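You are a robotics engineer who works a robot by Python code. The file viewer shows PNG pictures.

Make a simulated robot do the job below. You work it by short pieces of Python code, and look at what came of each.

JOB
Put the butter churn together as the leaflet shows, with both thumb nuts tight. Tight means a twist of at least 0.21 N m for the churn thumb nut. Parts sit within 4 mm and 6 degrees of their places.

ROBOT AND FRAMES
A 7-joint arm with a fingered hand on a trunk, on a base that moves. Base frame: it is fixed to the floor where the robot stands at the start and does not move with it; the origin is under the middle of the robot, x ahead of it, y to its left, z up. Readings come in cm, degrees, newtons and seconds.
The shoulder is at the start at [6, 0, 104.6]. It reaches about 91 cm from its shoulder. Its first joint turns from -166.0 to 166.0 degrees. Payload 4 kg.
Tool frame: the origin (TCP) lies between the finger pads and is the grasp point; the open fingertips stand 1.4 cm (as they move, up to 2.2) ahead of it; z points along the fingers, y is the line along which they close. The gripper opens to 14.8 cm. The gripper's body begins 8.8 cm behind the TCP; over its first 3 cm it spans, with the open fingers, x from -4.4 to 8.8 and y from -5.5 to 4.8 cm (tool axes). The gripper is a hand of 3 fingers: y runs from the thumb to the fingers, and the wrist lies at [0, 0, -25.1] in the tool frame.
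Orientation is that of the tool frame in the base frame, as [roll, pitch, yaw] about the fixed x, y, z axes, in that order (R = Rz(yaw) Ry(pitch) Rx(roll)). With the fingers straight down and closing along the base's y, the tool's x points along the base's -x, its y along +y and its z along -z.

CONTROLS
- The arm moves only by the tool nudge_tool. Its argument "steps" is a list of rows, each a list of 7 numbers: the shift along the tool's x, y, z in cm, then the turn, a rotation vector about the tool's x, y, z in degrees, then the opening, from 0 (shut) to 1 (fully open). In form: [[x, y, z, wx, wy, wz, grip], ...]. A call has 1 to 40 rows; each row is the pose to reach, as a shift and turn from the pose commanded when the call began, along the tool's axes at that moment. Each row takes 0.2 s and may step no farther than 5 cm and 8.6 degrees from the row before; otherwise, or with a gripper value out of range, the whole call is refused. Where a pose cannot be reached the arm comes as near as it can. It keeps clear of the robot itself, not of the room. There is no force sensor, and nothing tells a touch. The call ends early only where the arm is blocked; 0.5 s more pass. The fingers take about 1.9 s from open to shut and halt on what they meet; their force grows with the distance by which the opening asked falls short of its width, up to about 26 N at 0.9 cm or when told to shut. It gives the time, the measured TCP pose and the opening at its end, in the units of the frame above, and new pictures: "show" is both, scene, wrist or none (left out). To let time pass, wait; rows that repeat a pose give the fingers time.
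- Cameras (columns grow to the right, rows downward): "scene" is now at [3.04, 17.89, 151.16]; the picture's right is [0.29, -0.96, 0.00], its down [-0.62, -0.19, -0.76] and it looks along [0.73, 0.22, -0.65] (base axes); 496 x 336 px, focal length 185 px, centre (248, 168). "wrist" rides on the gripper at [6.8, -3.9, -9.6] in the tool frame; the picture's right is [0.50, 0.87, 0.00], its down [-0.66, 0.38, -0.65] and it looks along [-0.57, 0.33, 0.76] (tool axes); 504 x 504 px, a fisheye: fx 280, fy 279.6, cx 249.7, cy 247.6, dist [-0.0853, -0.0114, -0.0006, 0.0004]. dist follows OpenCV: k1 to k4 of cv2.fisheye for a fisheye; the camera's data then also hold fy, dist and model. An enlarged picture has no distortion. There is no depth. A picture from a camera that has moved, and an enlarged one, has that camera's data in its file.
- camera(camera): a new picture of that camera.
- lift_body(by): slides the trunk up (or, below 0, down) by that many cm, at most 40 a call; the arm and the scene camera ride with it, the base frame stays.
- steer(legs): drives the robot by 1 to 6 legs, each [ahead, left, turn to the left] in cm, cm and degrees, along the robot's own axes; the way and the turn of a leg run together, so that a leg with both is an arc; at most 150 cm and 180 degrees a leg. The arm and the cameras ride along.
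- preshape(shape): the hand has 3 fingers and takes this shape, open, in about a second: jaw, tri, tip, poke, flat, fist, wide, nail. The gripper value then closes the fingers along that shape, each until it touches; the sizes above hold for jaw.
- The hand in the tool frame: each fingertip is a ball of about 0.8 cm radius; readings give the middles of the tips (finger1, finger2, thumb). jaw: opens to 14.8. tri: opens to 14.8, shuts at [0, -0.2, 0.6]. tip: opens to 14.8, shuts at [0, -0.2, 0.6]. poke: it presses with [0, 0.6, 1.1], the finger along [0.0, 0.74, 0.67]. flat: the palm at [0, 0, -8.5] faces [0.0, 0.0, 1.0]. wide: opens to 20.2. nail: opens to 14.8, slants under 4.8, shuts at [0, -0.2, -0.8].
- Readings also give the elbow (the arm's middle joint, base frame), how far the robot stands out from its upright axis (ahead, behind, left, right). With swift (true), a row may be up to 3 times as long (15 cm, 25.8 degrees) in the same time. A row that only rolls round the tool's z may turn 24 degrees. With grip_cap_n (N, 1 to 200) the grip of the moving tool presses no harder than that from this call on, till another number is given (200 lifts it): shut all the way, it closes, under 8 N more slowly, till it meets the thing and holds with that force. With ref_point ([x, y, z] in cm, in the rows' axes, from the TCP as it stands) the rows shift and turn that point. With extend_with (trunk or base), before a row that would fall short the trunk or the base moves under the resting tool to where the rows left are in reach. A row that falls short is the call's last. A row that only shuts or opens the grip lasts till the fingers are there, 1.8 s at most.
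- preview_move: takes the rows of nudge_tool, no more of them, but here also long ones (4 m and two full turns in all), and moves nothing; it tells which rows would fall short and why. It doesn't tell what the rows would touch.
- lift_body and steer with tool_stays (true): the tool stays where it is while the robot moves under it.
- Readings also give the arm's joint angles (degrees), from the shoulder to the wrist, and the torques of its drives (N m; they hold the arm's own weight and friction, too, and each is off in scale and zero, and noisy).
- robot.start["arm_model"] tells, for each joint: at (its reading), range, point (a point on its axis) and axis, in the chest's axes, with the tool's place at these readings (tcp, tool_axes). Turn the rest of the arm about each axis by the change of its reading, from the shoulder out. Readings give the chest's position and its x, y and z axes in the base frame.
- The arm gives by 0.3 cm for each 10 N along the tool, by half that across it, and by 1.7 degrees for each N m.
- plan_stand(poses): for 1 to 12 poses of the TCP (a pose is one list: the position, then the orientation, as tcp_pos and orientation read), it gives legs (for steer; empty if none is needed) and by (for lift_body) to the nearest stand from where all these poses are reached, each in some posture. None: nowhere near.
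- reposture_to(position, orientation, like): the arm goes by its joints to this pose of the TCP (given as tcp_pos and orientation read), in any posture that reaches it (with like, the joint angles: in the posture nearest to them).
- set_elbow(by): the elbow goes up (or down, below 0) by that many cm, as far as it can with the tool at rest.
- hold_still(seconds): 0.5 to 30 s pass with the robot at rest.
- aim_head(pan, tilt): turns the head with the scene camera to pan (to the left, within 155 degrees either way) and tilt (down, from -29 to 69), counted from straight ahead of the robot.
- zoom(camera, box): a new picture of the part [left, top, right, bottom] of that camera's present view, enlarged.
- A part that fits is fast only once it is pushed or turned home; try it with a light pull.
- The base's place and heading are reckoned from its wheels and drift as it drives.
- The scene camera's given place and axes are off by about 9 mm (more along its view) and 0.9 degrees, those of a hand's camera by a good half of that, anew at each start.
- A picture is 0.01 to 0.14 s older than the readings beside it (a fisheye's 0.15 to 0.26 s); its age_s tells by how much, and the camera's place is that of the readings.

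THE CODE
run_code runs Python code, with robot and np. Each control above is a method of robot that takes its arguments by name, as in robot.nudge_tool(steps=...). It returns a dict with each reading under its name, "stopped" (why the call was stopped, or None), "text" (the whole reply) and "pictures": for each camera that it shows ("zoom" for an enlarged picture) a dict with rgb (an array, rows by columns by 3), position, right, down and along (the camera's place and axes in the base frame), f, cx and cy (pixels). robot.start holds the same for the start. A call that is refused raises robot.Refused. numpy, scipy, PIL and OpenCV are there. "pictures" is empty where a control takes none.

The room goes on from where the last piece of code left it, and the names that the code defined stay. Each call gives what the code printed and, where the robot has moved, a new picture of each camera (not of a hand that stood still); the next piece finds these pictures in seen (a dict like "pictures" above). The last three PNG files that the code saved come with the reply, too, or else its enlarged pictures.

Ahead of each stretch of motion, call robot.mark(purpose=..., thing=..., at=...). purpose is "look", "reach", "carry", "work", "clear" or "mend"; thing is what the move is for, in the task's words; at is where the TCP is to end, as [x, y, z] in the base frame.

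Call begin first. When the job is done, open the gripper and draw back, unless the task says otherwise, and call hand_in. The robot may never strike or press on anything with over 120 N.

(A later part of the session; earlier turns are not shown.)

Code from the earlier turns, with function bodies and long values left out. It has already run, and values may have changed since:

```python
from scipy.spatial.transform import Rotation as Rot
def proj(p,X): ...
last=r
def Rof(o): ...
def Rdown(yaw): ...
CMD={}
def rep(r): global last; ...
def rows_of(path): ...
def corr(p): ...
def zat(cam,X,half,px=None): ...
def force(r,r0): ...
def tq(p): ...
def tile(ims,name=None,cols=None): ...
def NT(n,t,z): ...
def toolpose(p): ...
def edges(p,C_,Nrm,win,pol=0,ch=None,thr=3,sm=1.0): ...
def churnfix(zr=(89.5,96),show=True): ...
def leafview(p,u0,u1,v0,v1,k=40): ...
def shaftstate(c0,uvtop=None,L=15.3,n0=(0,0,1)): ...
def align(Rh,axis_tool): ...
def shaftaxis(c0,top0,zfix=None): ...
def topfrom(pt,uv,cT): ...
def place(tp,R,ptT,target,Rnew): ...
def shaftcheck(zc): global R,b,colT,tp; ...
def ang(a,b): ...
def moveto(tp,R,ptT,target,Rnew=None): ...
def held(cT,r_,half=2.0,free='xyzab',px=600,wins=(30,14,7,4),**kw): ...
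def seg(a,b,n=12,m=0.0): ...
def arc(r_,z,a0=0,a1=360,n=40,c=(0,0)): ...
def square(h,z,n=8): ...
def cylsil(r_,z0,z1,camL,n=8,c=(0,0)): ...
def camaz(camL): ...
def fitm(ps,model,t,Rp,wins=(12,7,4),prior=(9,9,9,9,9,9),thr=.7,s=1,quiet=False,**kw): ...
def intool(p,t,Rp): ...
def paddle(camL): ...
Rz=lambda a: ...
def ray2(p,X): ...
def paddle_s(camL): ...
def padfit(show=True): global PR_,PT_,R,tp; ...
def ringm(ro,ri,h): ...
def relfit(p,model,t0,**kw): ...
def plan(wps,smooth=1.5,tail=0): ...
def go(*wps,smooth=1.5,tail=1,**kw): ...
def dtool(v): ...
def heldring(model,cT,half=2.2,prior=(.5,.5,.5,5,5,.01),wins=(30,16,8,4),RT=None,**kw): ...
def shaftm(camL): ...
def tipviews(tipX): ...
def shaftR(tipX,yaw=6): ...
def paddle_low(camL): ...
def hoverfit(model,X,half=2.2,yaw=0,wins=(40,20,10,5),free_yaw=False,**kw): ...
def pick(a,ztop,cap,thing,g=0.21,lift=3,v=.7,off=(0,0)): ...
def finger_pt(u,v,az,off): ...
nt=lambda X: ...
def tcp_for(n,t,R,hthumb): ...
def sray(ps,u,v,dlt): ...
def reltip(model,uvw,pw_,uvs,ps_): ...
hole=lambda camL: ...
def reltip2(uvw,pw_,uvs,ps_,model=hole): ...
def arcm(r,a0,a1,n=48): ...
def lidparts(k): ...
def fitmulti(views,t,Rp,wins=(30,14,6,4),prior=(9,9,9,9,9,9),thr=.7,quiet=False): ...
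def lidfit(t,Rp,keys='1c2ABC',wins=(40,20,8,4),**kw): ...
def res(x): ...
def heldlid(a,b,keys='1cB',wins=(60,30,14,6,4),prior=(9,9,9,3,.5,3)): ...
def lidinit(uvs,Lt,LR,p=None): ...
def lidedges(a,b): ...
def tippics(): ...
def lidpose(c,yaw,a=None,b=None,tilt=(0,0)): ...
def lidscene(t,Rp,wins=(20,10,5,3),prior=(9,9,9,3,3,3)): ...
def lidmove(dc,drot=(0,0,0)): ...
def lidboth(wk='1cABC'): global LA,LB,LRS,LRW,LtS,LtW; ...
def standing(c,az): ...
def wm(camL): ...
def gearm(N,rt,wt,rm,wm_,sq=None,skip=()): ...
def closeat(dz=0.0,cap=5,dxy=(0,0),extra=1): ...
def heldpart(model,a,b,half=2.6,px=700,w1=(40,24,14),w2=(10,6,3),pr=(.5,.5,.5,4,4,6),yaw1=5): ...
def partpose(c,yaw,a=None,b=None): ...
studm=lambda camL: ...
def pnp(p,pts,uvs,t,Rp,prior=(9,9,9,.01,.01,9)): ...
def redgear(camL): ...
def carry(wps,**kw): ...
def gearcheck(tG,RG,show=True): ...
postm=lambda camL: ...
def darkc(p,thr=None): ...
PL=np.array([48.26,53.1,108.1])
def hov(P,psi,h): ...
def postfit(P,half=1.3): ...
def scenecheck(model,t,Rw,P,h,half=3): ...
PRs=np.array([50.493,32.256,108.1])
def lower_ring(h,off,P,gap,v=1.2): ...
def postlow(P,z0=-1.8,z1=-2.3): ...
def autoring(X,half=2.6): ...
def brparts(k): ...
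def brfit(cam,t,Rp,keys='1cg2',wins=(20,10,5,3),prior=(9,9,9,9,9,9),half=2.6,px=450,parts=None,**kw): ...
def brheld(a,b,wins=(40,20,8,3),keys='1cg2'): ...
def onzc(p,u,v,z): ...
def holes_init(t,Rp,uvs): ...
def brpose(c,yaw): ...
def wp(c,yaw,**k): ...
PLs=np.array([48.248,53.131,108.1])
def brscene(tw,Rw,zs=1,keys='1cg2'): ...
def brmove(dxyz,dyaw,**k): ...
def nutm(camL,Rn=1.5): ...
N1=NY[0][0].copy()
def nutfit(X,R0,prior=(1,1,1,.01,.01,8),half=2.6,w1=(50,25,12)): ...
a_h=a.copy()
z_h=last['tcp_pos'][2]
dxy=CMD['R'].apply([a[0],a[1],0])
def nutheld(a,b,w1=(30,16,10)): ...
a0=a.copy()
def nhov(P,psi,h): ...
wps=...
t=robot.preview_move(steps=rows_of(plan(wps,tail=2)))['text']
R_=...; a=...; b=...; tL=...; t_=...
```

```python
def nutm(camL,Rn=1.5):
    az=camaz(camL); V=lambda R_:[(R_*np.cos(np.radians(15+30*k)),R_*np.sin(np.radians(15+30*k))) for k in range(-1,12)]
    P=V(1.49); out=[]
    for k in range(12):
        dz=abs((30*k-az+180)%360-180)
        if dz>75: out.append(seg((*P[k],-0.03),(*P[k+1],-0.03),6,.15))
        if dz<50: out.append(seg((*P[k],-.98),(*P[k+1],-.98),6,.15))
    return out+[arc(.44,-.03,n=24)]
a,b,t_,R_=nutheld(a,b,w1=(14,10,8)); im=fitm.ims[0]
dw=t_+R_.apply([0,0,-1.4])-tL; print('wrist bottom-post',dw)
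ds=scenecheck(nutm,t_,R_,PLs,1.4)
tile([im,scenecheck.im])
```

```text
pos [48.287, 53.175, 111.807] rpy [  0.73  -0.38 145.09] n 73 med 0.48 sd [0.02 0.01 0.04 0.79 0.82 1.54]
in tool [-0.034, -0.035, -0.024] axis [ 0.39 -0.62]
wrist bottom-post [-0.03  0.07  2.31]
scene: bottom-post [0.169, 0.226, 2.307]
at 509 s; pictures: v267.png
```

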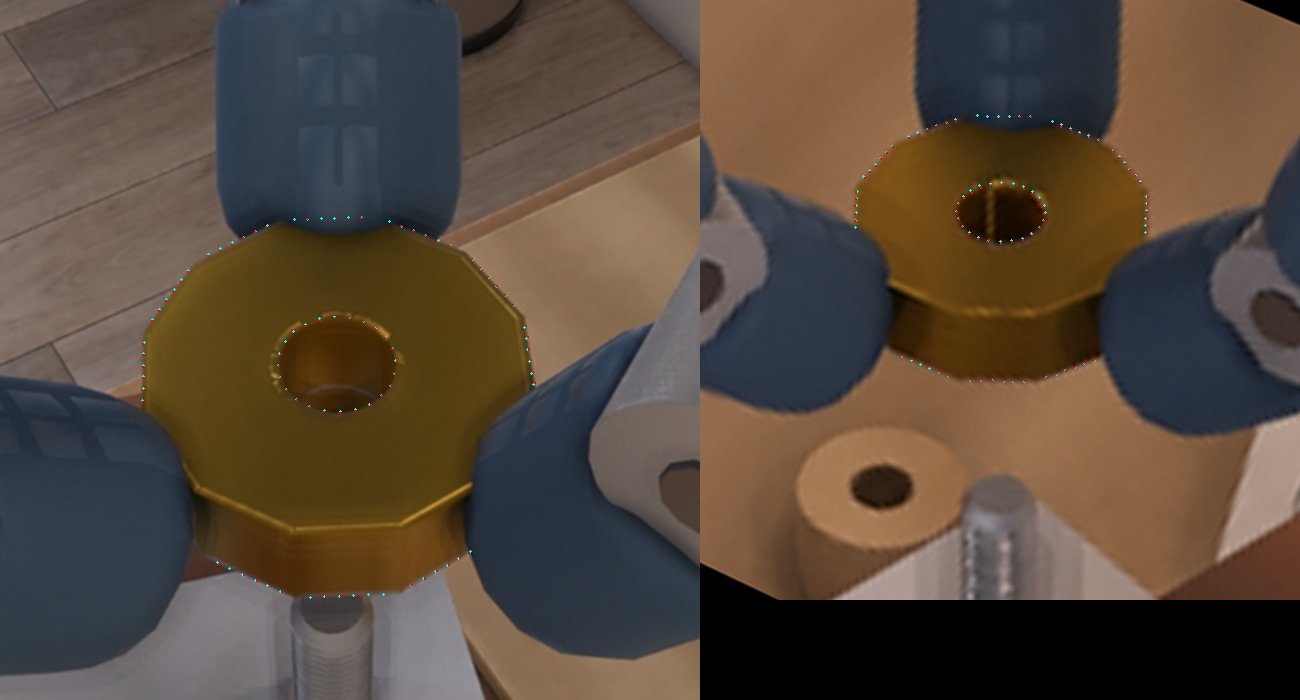

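```python
r=go(dict(d=[-.07,-.056,-1.2],v=1.0),dict(d=[0,0,-.95],v=.6),tail=2)
a,b,t_,R_=nutheld(a,b,w1=(14,10,8)); im=fitm.ims[0]
ds=scenecheck(nutm,t_,R_,PLs,1.4)
tile([im,scenecheck.im,zat('wrist',PL+[0,0,-1],1.8,600)])
```

```text
t 510.8 tcp [48.32, 52.98, 110.05] [179.9, -0.1, -37.8] err [-0.04 -0.09  0.18] [-0.14 -0.02  0.2 ] w 2.35 q [-33.5, 48.6, 34.0, 54.5, -25.0, 83.0, -149.2] tq [0.23, -18.65, 2.52, -5.56, 0.01, 0.03, -0.02] 
pos [48.184, 53.019, 109.918] rpy [  0.64  -0.99 145.5 ] n 77 med 0.41 sd [0.02 0.01 0.04 0.84 0.78 1.61]
in tool [-0.052, -0.027, 0.019] axis [ 0.87 -0.6 ]
scene: bottom-post [0.088, -0.033, 0.418]
at 511 s; pictures: scene, wrist, v268.png
```

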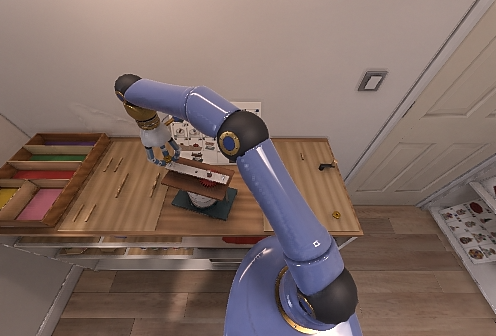

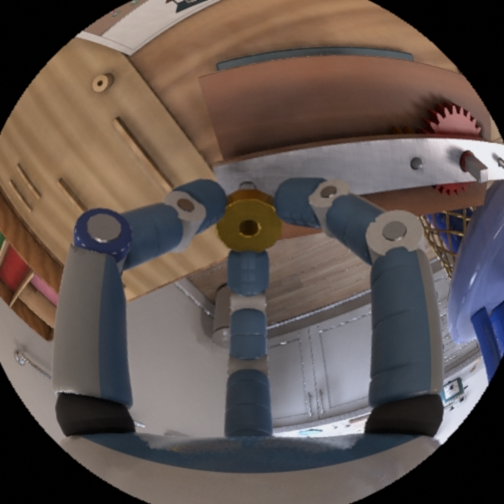

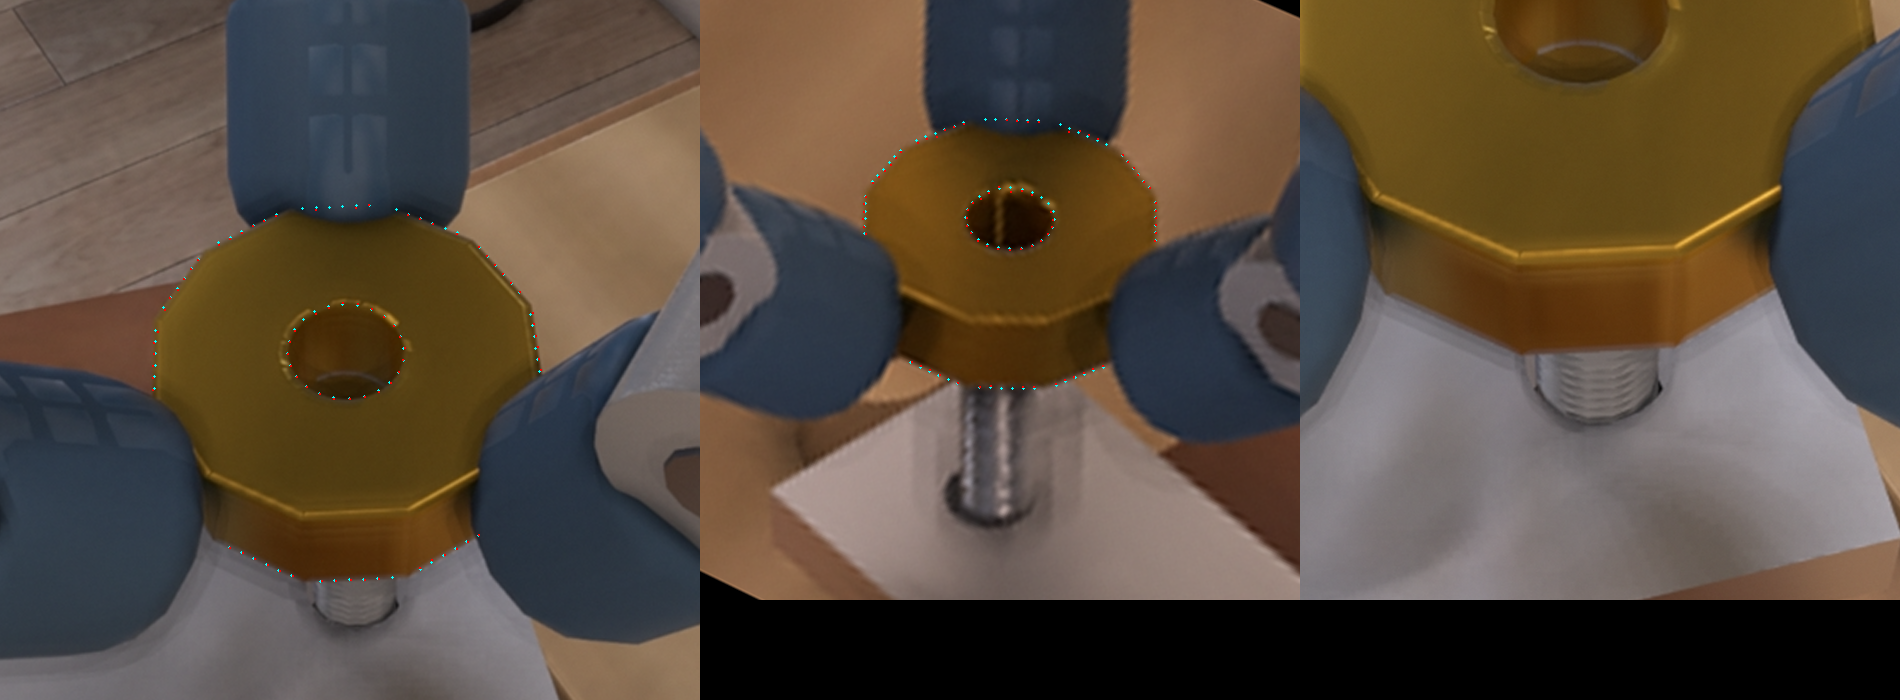

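```python
r1=last; a0=a.copy()
r=go(dict(d=[-.05,.06,-.2],v=.2),dict(d=[0,0,-.6],v=.2),tail=2); print(force(r,r1),r['fingertips'])
a,b,t_,R_=nutheld(a,b,w1=(24,14,8)); im=fitm.ims[0]; print(a-a0)
ds=scenecheck(nutm,t_,R_,PLs,1.4)
tile([im,scenecheck.im,zat('wrist',PL+[0,0,0],1.8,600)])
```

```text
t 512.6 tcp [48.23, 53.21, 109.09] [179.9, -0.1, -37.8] err [-0.08  0.08  0.02] [-0.14 -0.02  0.2 ] w 2.35 q [-33.4, 49.0, 33.9, 55.4, -25.1, 81.8, -149.0] tq [0.09, -18.47, 2.58, -5.64, -0.03, -0.04, -0.03] 
[-0.1  -0.31  0.16] [[1.77, 1.05, 0.58], [-1.84, 1.07, 0.59], [-0.06, -2.03, 0.55]]
pos [48.258, 53.044, 109.058] rpy [  0.73  -0.85 146.67] n 64 med 0.41 sd [0.03 0.01 0.04 0.81 0.82 1.77]
in tool [-0.039, -0.032, -0.002] axis [ 0.74 -0.65]
[ 0.01 -0.01 -0.02]
scene: bottom-post [0.098, 0.062, -0.442]
at 513 s; pictures: scene, wrist, v269.png
```

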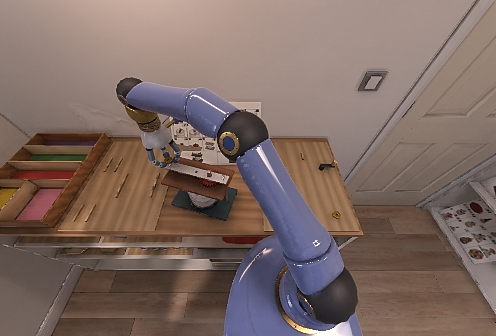

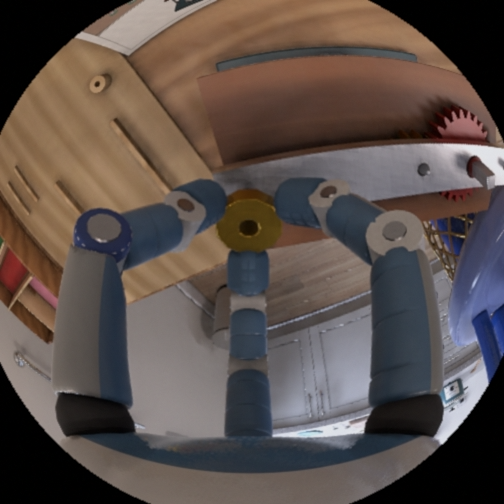

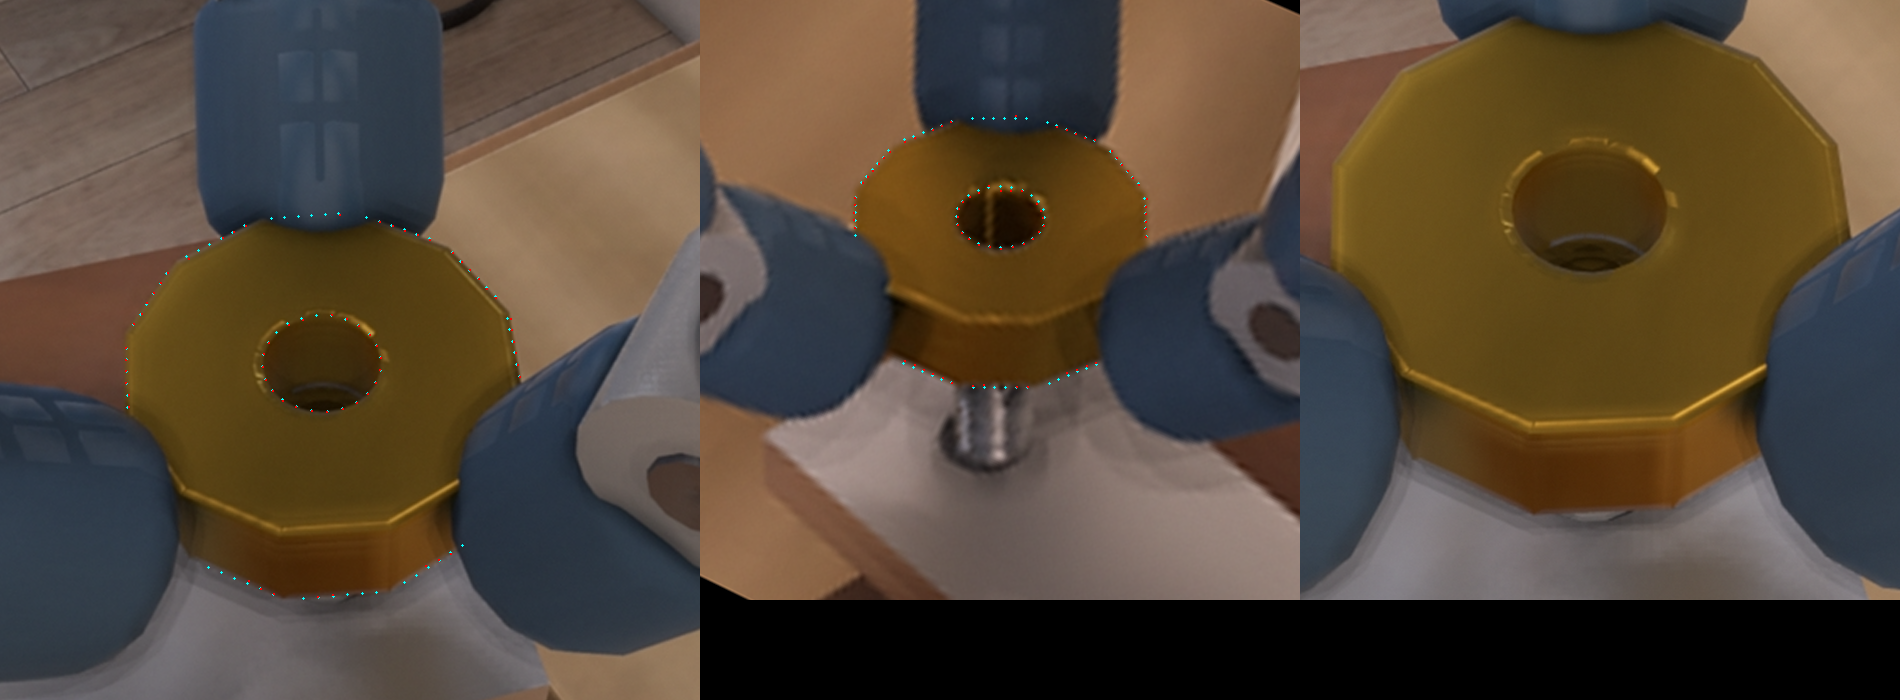

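```python
a0=a.copy()
for k in range(4):
    r=go(dict(d=[-.01 if k==0 else 0,0,-.35],v=.25),tail=1); F=force(r,r1); print(F,r['fingertips'])
    a,b,t_,R_=nutheld(a,b,w1=(24,14,8)); im=fitm.ims[0]; print(a-a0)
    if a[2]-a0[2]<-.07 or F[2]>2.0: break
ds=scenecheck(nutm,t_,R_,PLs,1.4)
tile([im,scenecheck.im,zat('wrist',PL+[0,0,0],1.8,600)])
```

```text
t 513.5 tcp [48.26, 53.01, 108.57] [179.9, -0.1, -37.8] err [-0.04 -0.12 -0.15] [-0.14 -0.02  0.2 ] w 2.36 q [-33.3, 49.0, 33.9, 56.2, -25.1, 81.1, -148.8] tq [0.45, -18.6, 2.64, -5.44, -0.02, -0.04, -0.02] 
[-0.09 -0.24  0.25] [[1.77, 1.05, 0.58], [-1.79, 0.94, 0.52], [-0.03, -2.02, 0.72]]
pos [48.166, 52.904, 108.58] rpy [  2.01  -3.08 145.05] n 69 med 0.39 sd [0.02 0.01 0.03 0.95 0.85 1.56]
in tool [-0.081, -0.012, 0.075] axis [ 2.96 -2.11]
[-0.04  0.02  0.08]
t 514.6 tcp [48.3, 53.04, 108.39] [179.9, 0.1, -37.7] err [-0.   -0.09  0.02] [-0.02  0.14  0.3 ] w 2.34 q [-33.1, 49.0, 33.8, 56.7, -25.2, 80.6, -148.8] tq [0.48, -18.16, 2.49, -5.58, -0.14, 0.14, -0.01] 
[-0.4  0.4  0.3] [[1.69, 1.11, 0.64], [-1.86, 1.03, 0.57], [0.06, -2.04, 0.6]]
pos [48.177, 53.081, 108.336] rpy [ -0.01  -0.53 144.37] n 62 med 0.39 sd [0.02 0.01 0.04 1.06 1.13 1.59]
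in tool [-0.106, 0.029, 0.041] axis [0.44 0.08]
[-0.07  0.06  0.04]
t 515.6 tcp [48.17, 52.97, 107.89] [180.0, 0.0, -37.9] err [-0.13 -0.16 -0.13] [ 0.  -0.   0.1] w 2.3 q [-33.0, 49.0, 33.8, 57.5, -25.2, 79.8, -148.5] tq [0.09, -18.52, 2.86, -4.98, 0.18, 0.6, 0.02] 
[ 1.07  2.14 -0.31] [[1.84, 1.01, 0.56], [-1.77, 0.86, 0.59], [0.03, -2.03, 0.61]]
pos [48.108, 53.027, 107.918] rpy [ -0.12  -0.11 144.52] n 74 med 0.48 sd [0.02 0.01 0.03 0.87 0.95 1.28]
in tool [-0.032, -0.016, -0.026] axis [0.08 0.23]
[ 0.01  0.02 -0.02]
t 516.5 tcp [48.26, 53.05, 107.9] [180.0, 0.0, -37.9] err [-0.04 -0.08  0.23] [ 0.  -0.   0.1] w 2.51 q [-33.1, 49.3, 33.8, 57.3, -25.3, 79.8, -148.5] tq [0.52, -16.64, 2.15, -4.38, -0.12, 0.15, -0.01] 
[-0.27  0.51  3.48] [[1.84, 1.01, 0.56], [-1.77, 0.86, 0.59], [-0.04, -2.01, 0.63]]
pos [48.158, 53.129, 107.976] rpy [ -0.61   0.54 144.59] n 68 med 0.41 sd [0.02 0.01 0.03 0.91 1.07 1.34]
in tool [-0.044, -0.05, -0.138] axis [-0.59  0.61]
[-0.01 -0.02 -0.14]
scene: bottom-post [0.033, 0.022, -1.524]
at 517 s; pictures: scene, wrist, v270.png
```

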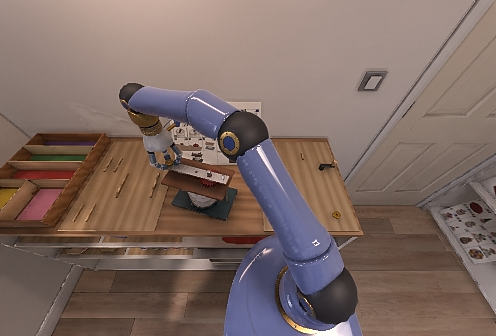

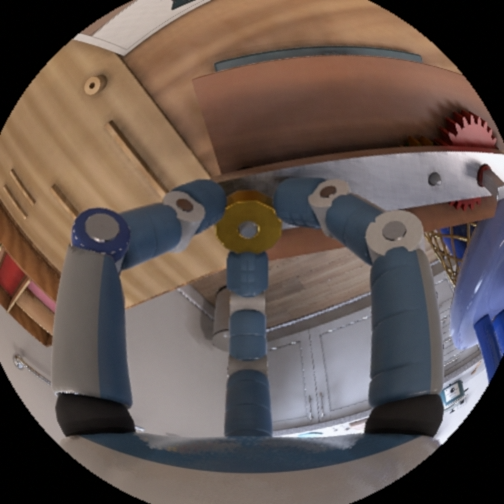

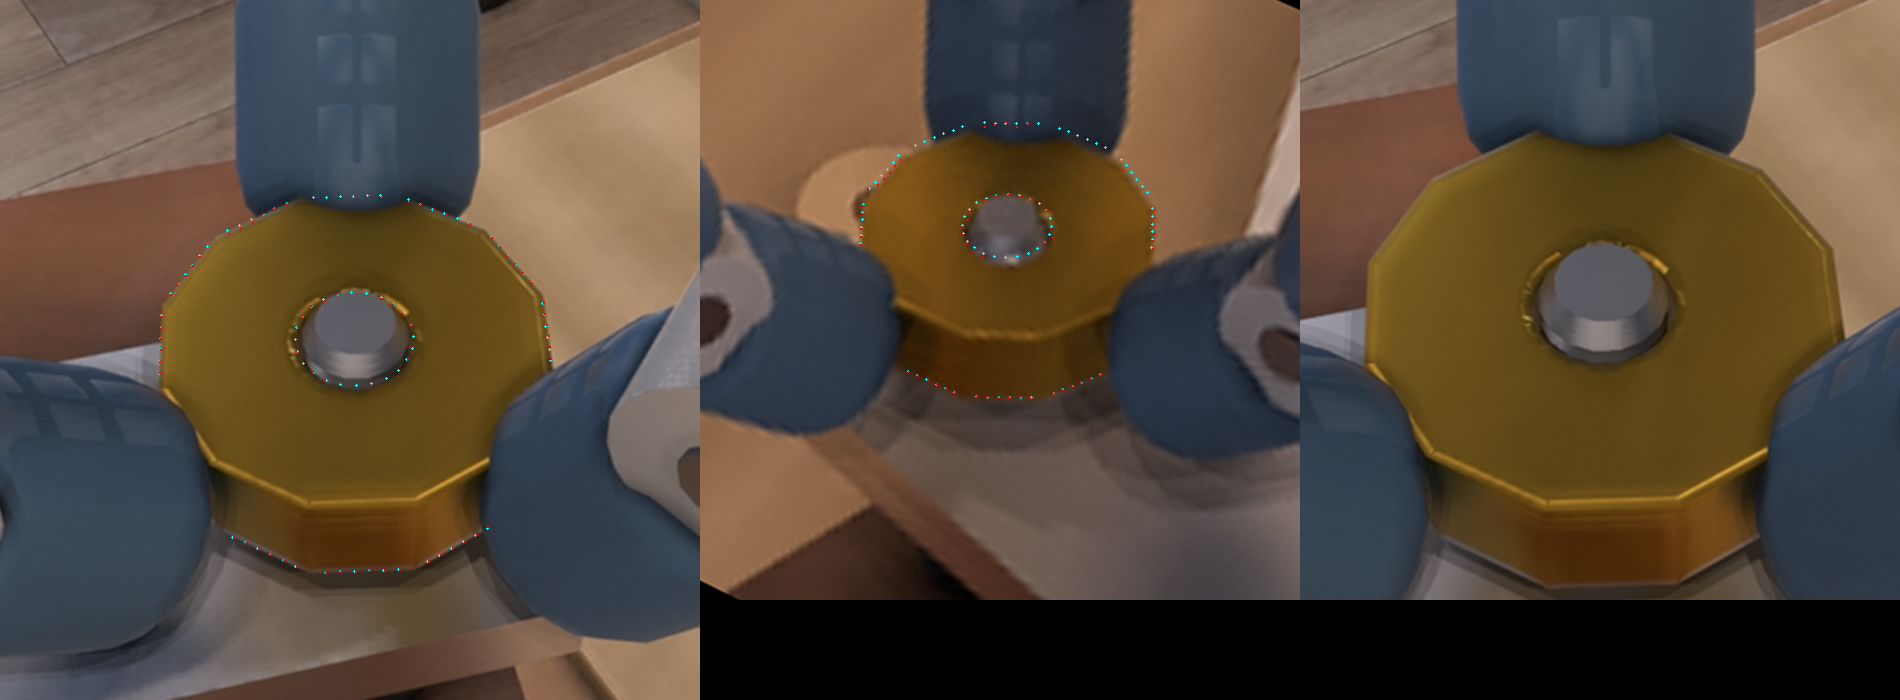

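```python
def turn(deg,g=None,step=24,pre=(),post=(),**kw):
    """deg>0: clockwise seen from above"""
    g=CMD['g'] if g is None else g
    n=int(np.ceil(abs(deg)/step)); ang=np.linspace(0,deg,n+1)[1:]
    rows=[list(x) for x in pre]+[[0,0,0,0,0,float(x),float(g)] for x in ang]+[[0,0,0,0,0,float(deg),float(x)] for x in post]
    t=robot.preview_move(steps=rows)['text']
    if 'every row is in reach' not in t: print(t); return None
    r=robot.nudge_tool(steps=rows,**kw); CMD['R']=CMD['R']*Rot.from_rotvec([0,0,np.radians(deg)]); CMD['g']=rows[-1][6]; rep(r)
    if r['stopped']: print(r['text'])
    return r
def nutz(P,Ps,yawR=None):
    """nut top below post top, from the wrist picture, nut on the post's axis"""
    X=np.array([P[0],P[1],last['tcp_pos'][2]]); p=zat('wrist',X,2.4,800); tp,R=toolpose(p)
    best=None
    for y0 in (0,10,20):
        t,Rw=fitm(p,nutm,tp+R.apply([-.03,-.03,nutz.z]),Rz(y0),wins=(40,20,10),prior=(1,1,.3,.01,.01,.01),quiet=True)
        t,Rw=fitm(p,nutm,t,Rw,wins=(8,5,3),prior=(1,1,1,.01,.01,10),quiet=True); 
        q=corr(p); M=nutm(Rw.inv().apply(q['position']-t)); X_=np.concatenate([m[0] for m in M]); T_=np.concatenate([m[1] for m in M])
        C_=proj(q,t+Rw.apply(X_)); D=proj(q,t+Rw.apply(X_+1e-3*T_))-C_; D/=np.linalg.norm(D,axis=1)[:,None]; E,ok=edges(p,C_,np.c_[-D[:,1],D[:,0]],3,thr=.7); sc=(ok&(np.linalg.norm(E-C_,axis=1)<1.2)).sum()
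        if best is None or sc>best[0]: best=(sc,t,Rw,fitm.ims[0])
    sc,t,Rw,im=best
    tt,_=fitm(p,lambda c:[arc(.3,0,n=30)],t+[0,0,nutz.h],Rz(0),wins=(24,12,5,3),prior=(.004,.004,1,.01,.01,.01),quiet=True)
    nutz.h=tt[2]-t[2]; aa,_=intool(p,t,Rw); nutz.z=aa[2]; nutz.a=aa; nutz.yaw=Rw.as_euler('xyz',degrees=True)[2]%30; nutz.ims=[im,fitm.ims[0]]
    print('post above nut %.3f'%nutz.h,'nut in tool',aa.round(2).tolist(),'flats %.1f'%nutz.yaw,'score',sc)
nutz.z=-.14; nutz.h=.15
nutz(PL,PLs); im0=nutz.ims[1]
robot.mark(purpose='work',thing='thumb nut',at=[48.25,53.1,107.7])
r=turn(300,post=(0,)); print(r['fingertips'],force(r,r1))
nutz(PL,PLs); tile([im0,nutz.ims[1]])
```

```text
post above nut 0.182 nut in tool [-0.05, -0.05, -0.12] flats 24.5 score 56
t 519.7 tcp [48.19, 53.27, 107.75] [-179.9, -0.1, 22.0] err [-0.11  0.14  0.08] [ 0.13 -0.06  0.  ] w 2.44 q [-60.8, 47.6, -24.8, 57.4, 18.5, 78.3, 129.9] tq [0.53, -17.33, -1.93, -5.85, -0.19, -0.05, -0.01] 
[[1.84, 1.01, 0.56], [-1.77, 1.04, 0.65], [-0.04, -2.01, 0.63]] [-2.81  0.68 -0.65]
post above nut 0.279 nut in tool [-0.01, -0.03, -0.09] flats 27.6 score 53
at 520 s; pictures: scene, wrist, v271.png
```

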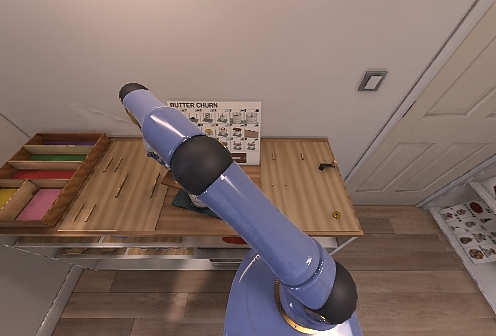

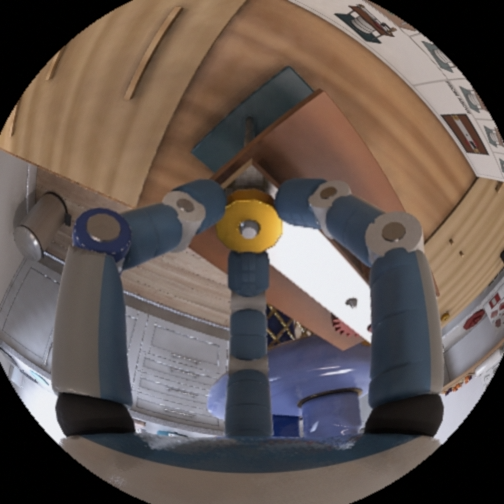

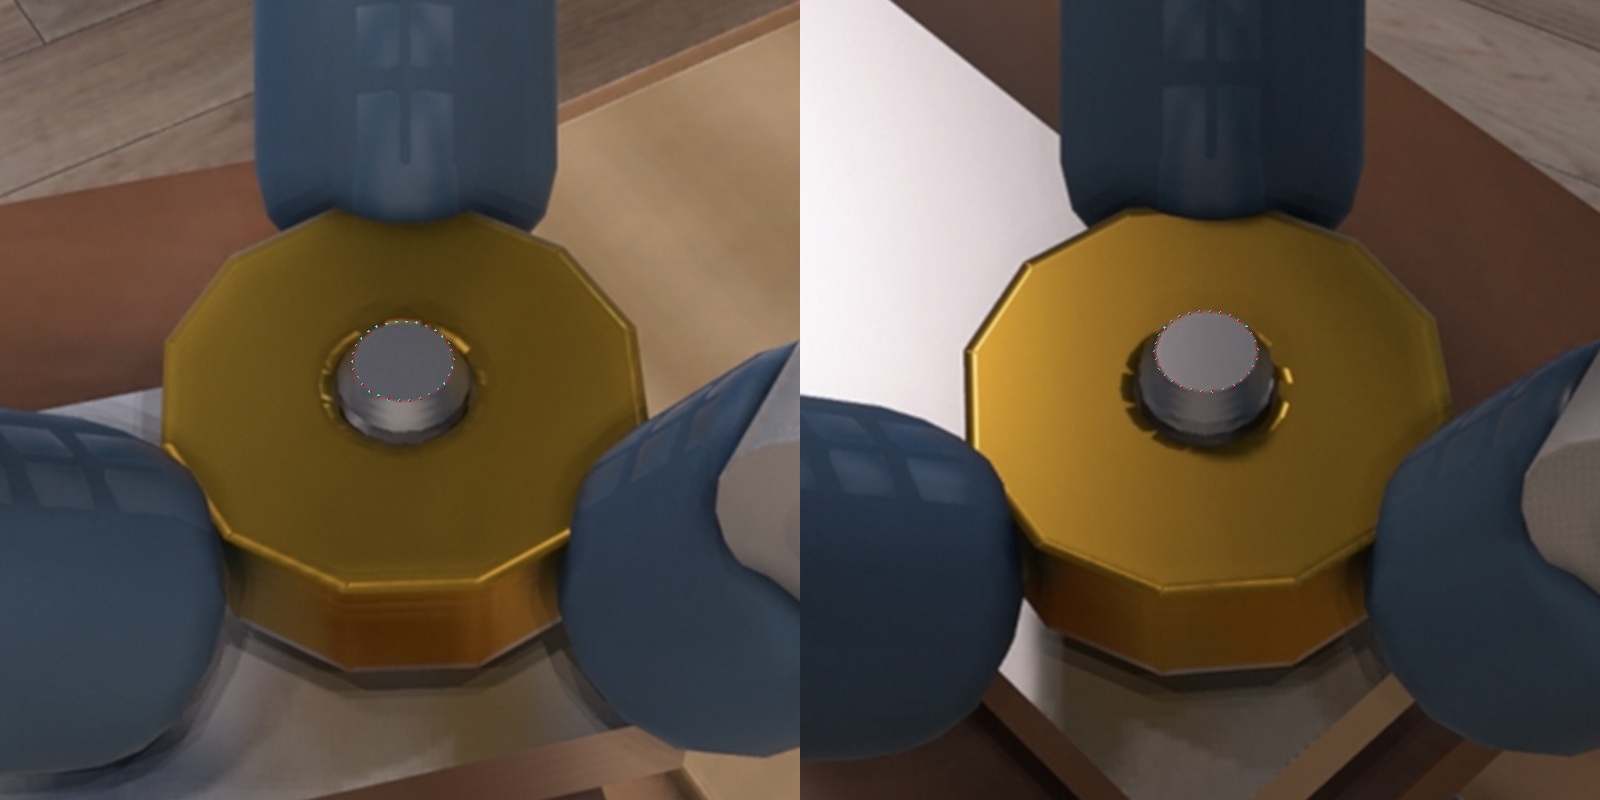

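```python
def psi_now(): return np.degrees(np.arctan2(*CMD['R'].apply([1,0,0])[1::-1]))
def stroke(back,fwd,cap=4,go_=.225,step=24,fstep=24,hold=1):
    nb=int(np.ceil(back/step)); nf=int(np.ceil(fwd/fstep))
    rows=[[0,0,0,0,0,0,go_]]+[[0,0,0,0,0,float(-x),go_] for x in np.linspace(0,back,nb+1)[1:]]+[[0,0,0,0,0,float(-back),0.]]*2
    rows+=[[0,0,0,0,0,float(x-back),0.] for x in np.linspace(0,fwd,nf+1)[1:]]+[[0,0,0,0,0,float(fwd-back),0.]]*hold
    t=robot.preview_move(steps=rows)['text']
    if 'every row is in reach' not in t: print(t); return None
    r=robot.nudge_tool(steps=rows,grip_cap_n=cap); CMD['R']=CMD['R']*Rot.from_rotvec([0,0,np.radians(fwd-back)]); CMD['g']=0.; rep(r); print(r['fingertips'])
    if r['stopped']: print(r['text'])
    return r
r=stroke(305,320); nutz.h+=.11; nutz.z+=.11; nutz(PL,PLs); im0=nutz.ims[1]; print('psi',psi_now()%30)
back=320+((nutz.yaw-psi_now()-320+15)%30-15); print(back)
r=stroke(back,320); nutz.h+=.11; nutz.z+=.11; nutz(PL,PLs); print('psi',psi_now()%30)
tile([im0,nutz.ims[1]])
```

```text
t 527.5 tcp [48.33, 53.08, 107.58] [-179.8, 0.2, 6.6] err [ 0.03 -0.05 -0.09] [ 0.17  0.22 -0.4 ] w 2.45 q [-61.3, 47.7, -26.1, 57.9, 19.8, 78.0, 144.5] tq [1.58, -19.14, -3.57, -6.19, -0.78, -0.02, -0.01] 
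[[1.76, 1.0, 0.65], [-1.85, 0.89, 0.56], [-0.04, -2.01, 0.63]]
post above nut 0.392 nut in tool [-0.06, 0.01, -0.12] flats 9.9 score 50
psi 6.999999999999983
332.91842010143625
t 535.5 tcp [48.27, 53.02, 107.66] [-179.9, 0.0, 19.8] err [-0.03 -0.11 -0.01] [ 0.09  0.03 -0.12] w 2.32 q [-60.7, 47.6, -24.8, 57.5, 18.7, 78.3, 131.9] tq [0.12, -19.02, -1.92, -6.76, -0.05, -0.18, -0.01] 
[[1.67, 1.06, 0.62], [-1.8, 0.97, 0.62], [0.02, -2.14, 0.53]]
post above nut 0.499 nut in tool [-0.05, -0.09, 0.06] flats 25.0 score 53
psi 19.918420101436237
at 536 s; pictures: scene, wrist, v272.png
```

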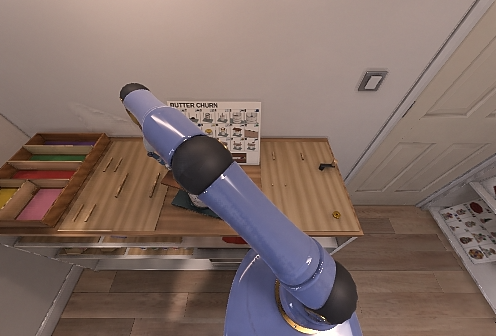

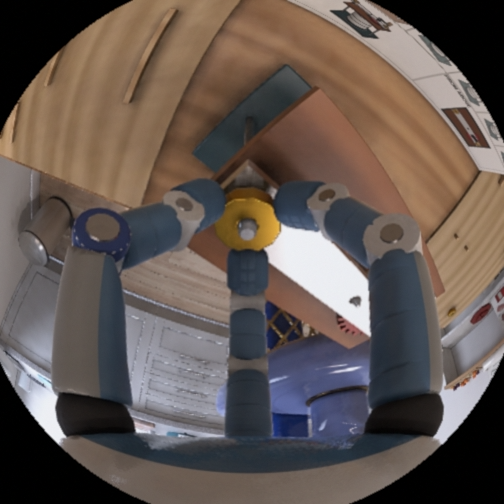

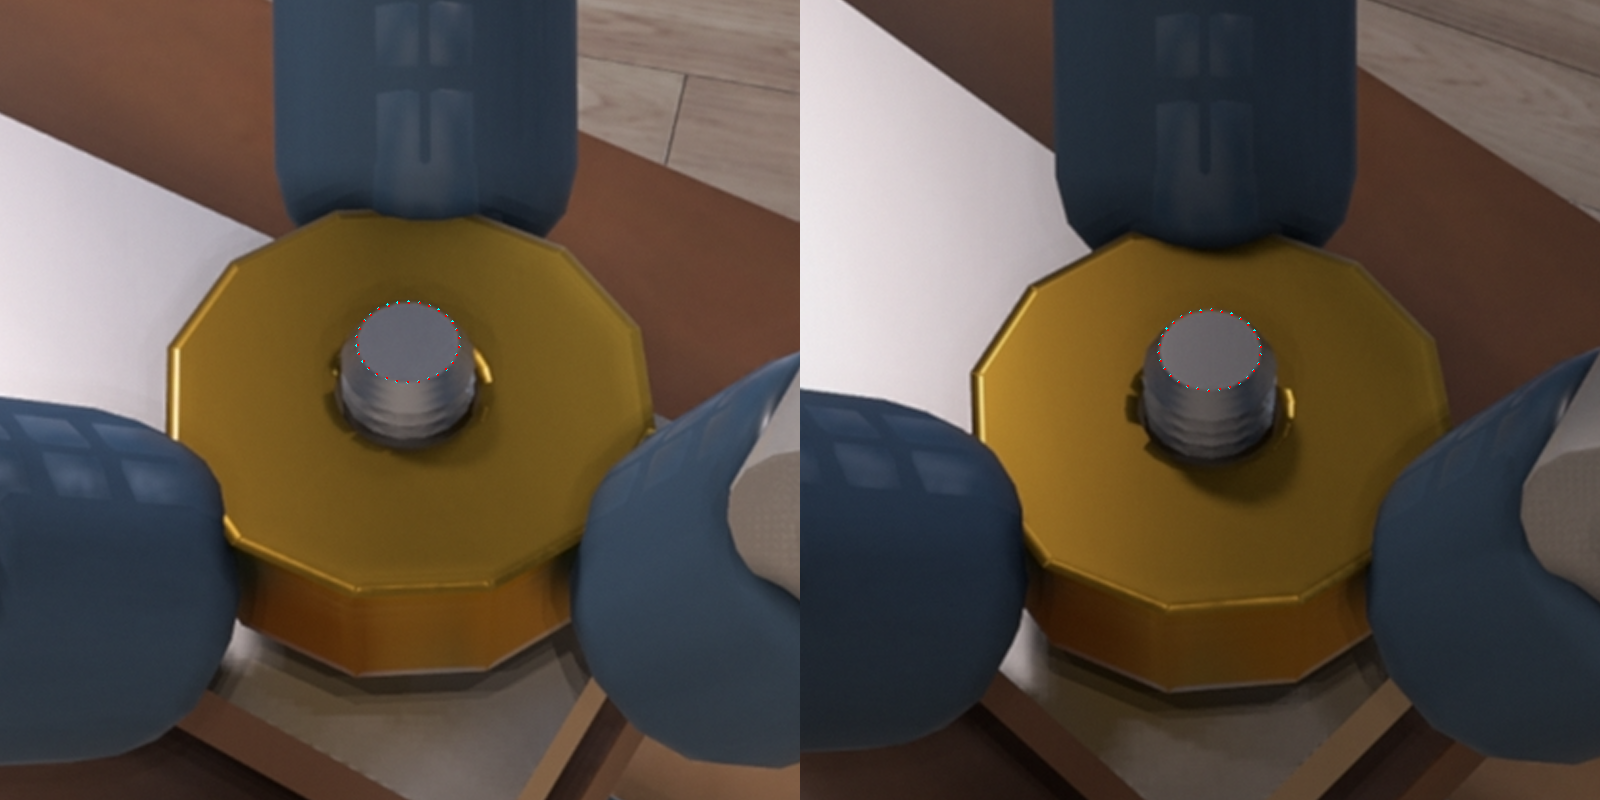

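```python
def backfor(psi_hi=327):
    """turn back to a hand yaw near psi_hi (0..360 scale) that puts the fingers on flats"""
    cur=psi_now(); cur=cur if cur>-60 else cur+360
    tgt=psi_hi+((nutz.yaw-psi_hi+15)%30-15); return tgt-cur
bk=backfor(); print(bk)
r=stroke(bk,315); nutz.h+=.11; nutz.z+=.11; nutz(PL,PLs); print('psi',psi_now()%30)
tile([nutz.ims[1]])
```

```text
305.0425462135475
t 543.6 tcp [48.17, 53.02, 107.7] [-179.9, -0.2, 10.0] err [-0.13 -0.11  0.03] [ 0.13 -0.18  0.04] w 2.18 q [-61.3, 47.5, -25.3, 57.9, 18.6, 78.0, 142.0] tq [0.4, -19.62, -2.62, -6.02, -0.33, 0.63, -0.01] 
[[1.79, 1.07, 0.61], [-1.8, 0.97, 0.62], [0.1, -1.94, 0.69]]
post above nut 0.610 nut in tool [0.03, 0.01, 0.16] flats 15.1 score 52
psi 9.960966314983729
at 544 s; pictures: scene, wrist, v273.png
```

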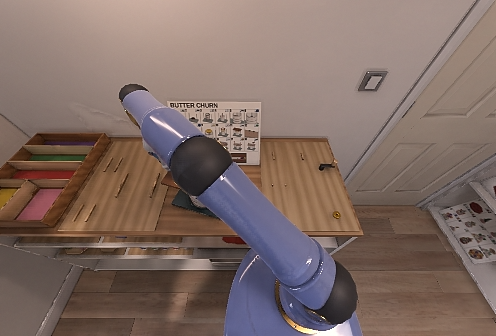

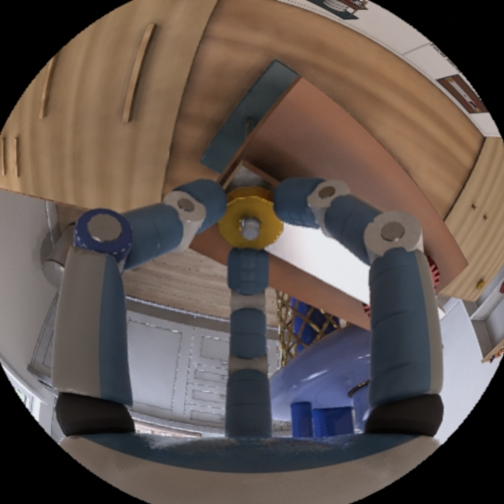

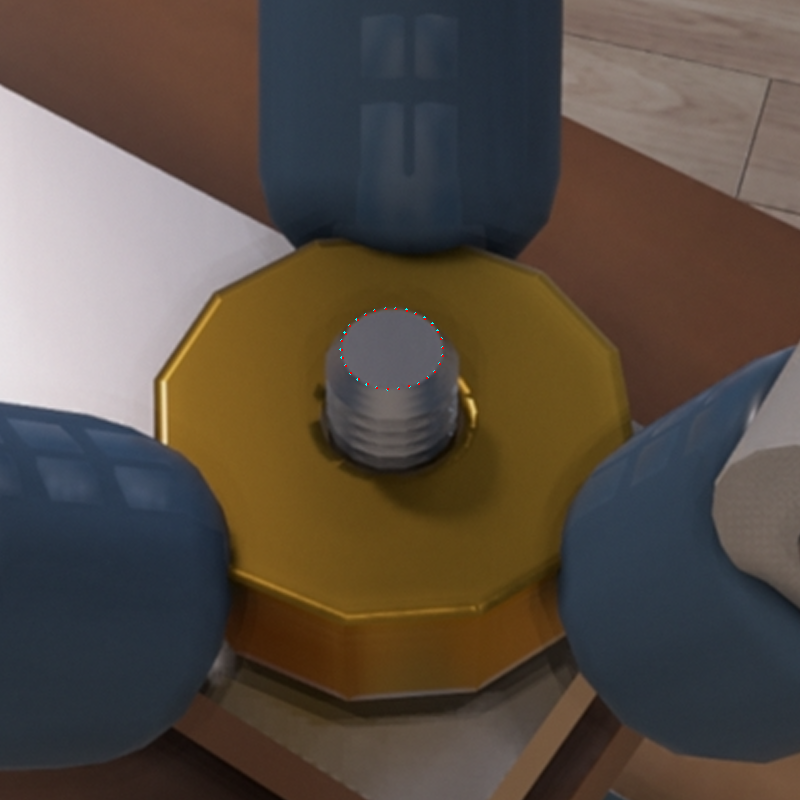

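```python
def rightend():
    p=zat('scene',PRs+[0,0,-2],2.4,450); t,_=fitm(p,lambda c:brparts('2'),np.array([49.264,42.697,106.027]),Rz(-83.91),wins=(16,8,4),prior=(.01,.01,1,.001,.001,.001),quiet=True); rightend.im=fitm.ims[0]; print('bridge right end z %.3f'%t[2]); return t[2]
bk=backfor(300); print(bk)
r=stroke(bk,150); nutz.h+=.05; nutz.z+=.05; nutz(PL,PLs); print('psi',psi_now()%30); rightend()
tile([nutz.ims[1],rightend.im])
```

```text
275.12796651189086
t 550.5 tcp [48.19, 53.0, 107.66] [179.9, -0.1, 134.8] err [-0.11 -0.13 -0.01] [ 0.14 -0.   -0.29] w 2.36 q [-49.4, 45.6, -1.0, 57.8, 0.8, 76.4, 25.9] tq [0.08, -19.25, 0.22, -6.95, 0.12, -0.66, -0.02] 
[[1.79, 1.07, 0.61], [-1.97, 1.0, 0.65], [0.01, -1.98, 0.61]]
post above nut 0.658 nut in tool [-0.02, 0.07, 0.15] flats 20.4 score 57
psi 15.088932826874583
bridge right end z 105.894
at 551 s; pictures: scene, wrist, v274.png
```

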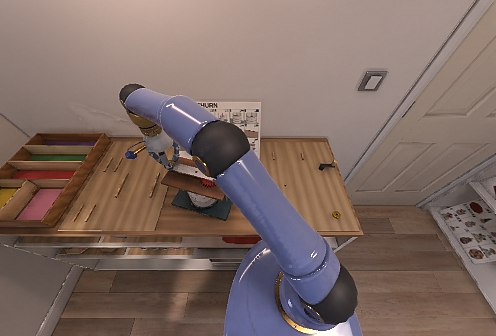

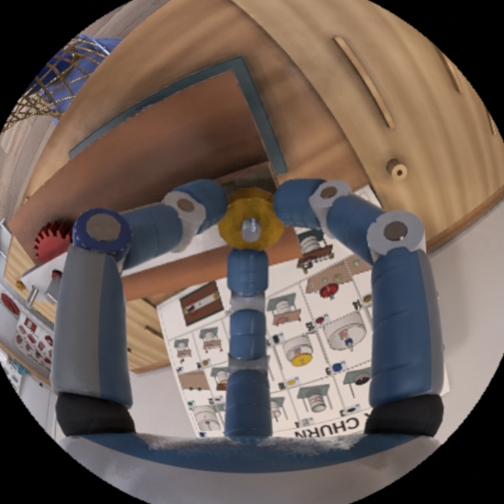

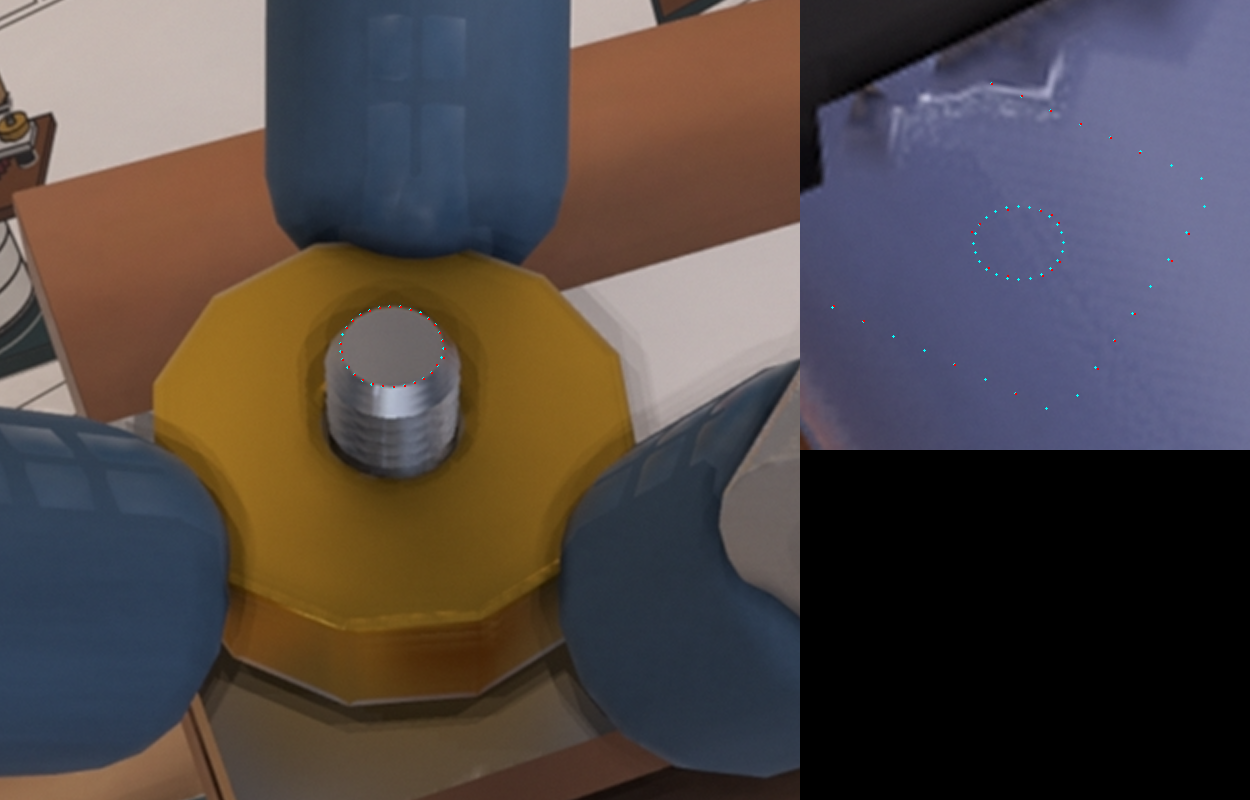

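```python
def lag(): return (nutz.yaw-psi_now()+10)%30-10
for k in range(2):
    r=turn(60,post=(0,)); nutz.h+=.02; nutz(PL,PLs); print('lag %.1f'%lag(),r['fingertips'])
    if lag()>9 or lag()<1 or abs(r['joint torques'][6])>.06: break
tile([nutz.ims[1],zat('scene',np.array([49,46,105]),10,800)])
```

```text
t 551.6 tcp [48.19, 53.02, 107.68] [-179.9, 0.0, 75.0] err [-0.11 -0.11  0.01] [ 0.03  0.1  -0.09] w 2.29 q [-56.0, 46.3, -14.5, 57.7, 10.8, 77.1, 80.7] tq [0.88, -19.38, -2.17, -6.19, -0.5, -0.14, 0.03] 
post above nut 0.729 nut in tool [-0.13, 0.08, 0.4] flats 22.3 score 38
lag 7.2 [[1.79, 1.07, 0.61], [-1.82, 0.99, 0.65], [0.01, -1.98, 0.61]]
t 552.5 tcp [48.22, 53.05, 107.65] [-179.6, -0.3, 15.2] err [-0.08 -0.08 -0.02] [ 0.46 -0.19  0.11] w 2.6 q [-61.3, 47.4, -25.5, 58.3, 18.9, 77.5, 136.4] tq [1.21, -18.89, -3.39, -6.11, -0.72, 0.14, 0.06] 
post above nut 0.697 nut in tool [-0.02, 0.03, 0.21] flats 23.5 score 59
lag 8.4 [[1.82, 0.99, 0.45], [-1.82, 0.99, 0.65], [0.01, -1.98, 0.61]]
at 553 s; pictures: scene, wrist, v275.png
```

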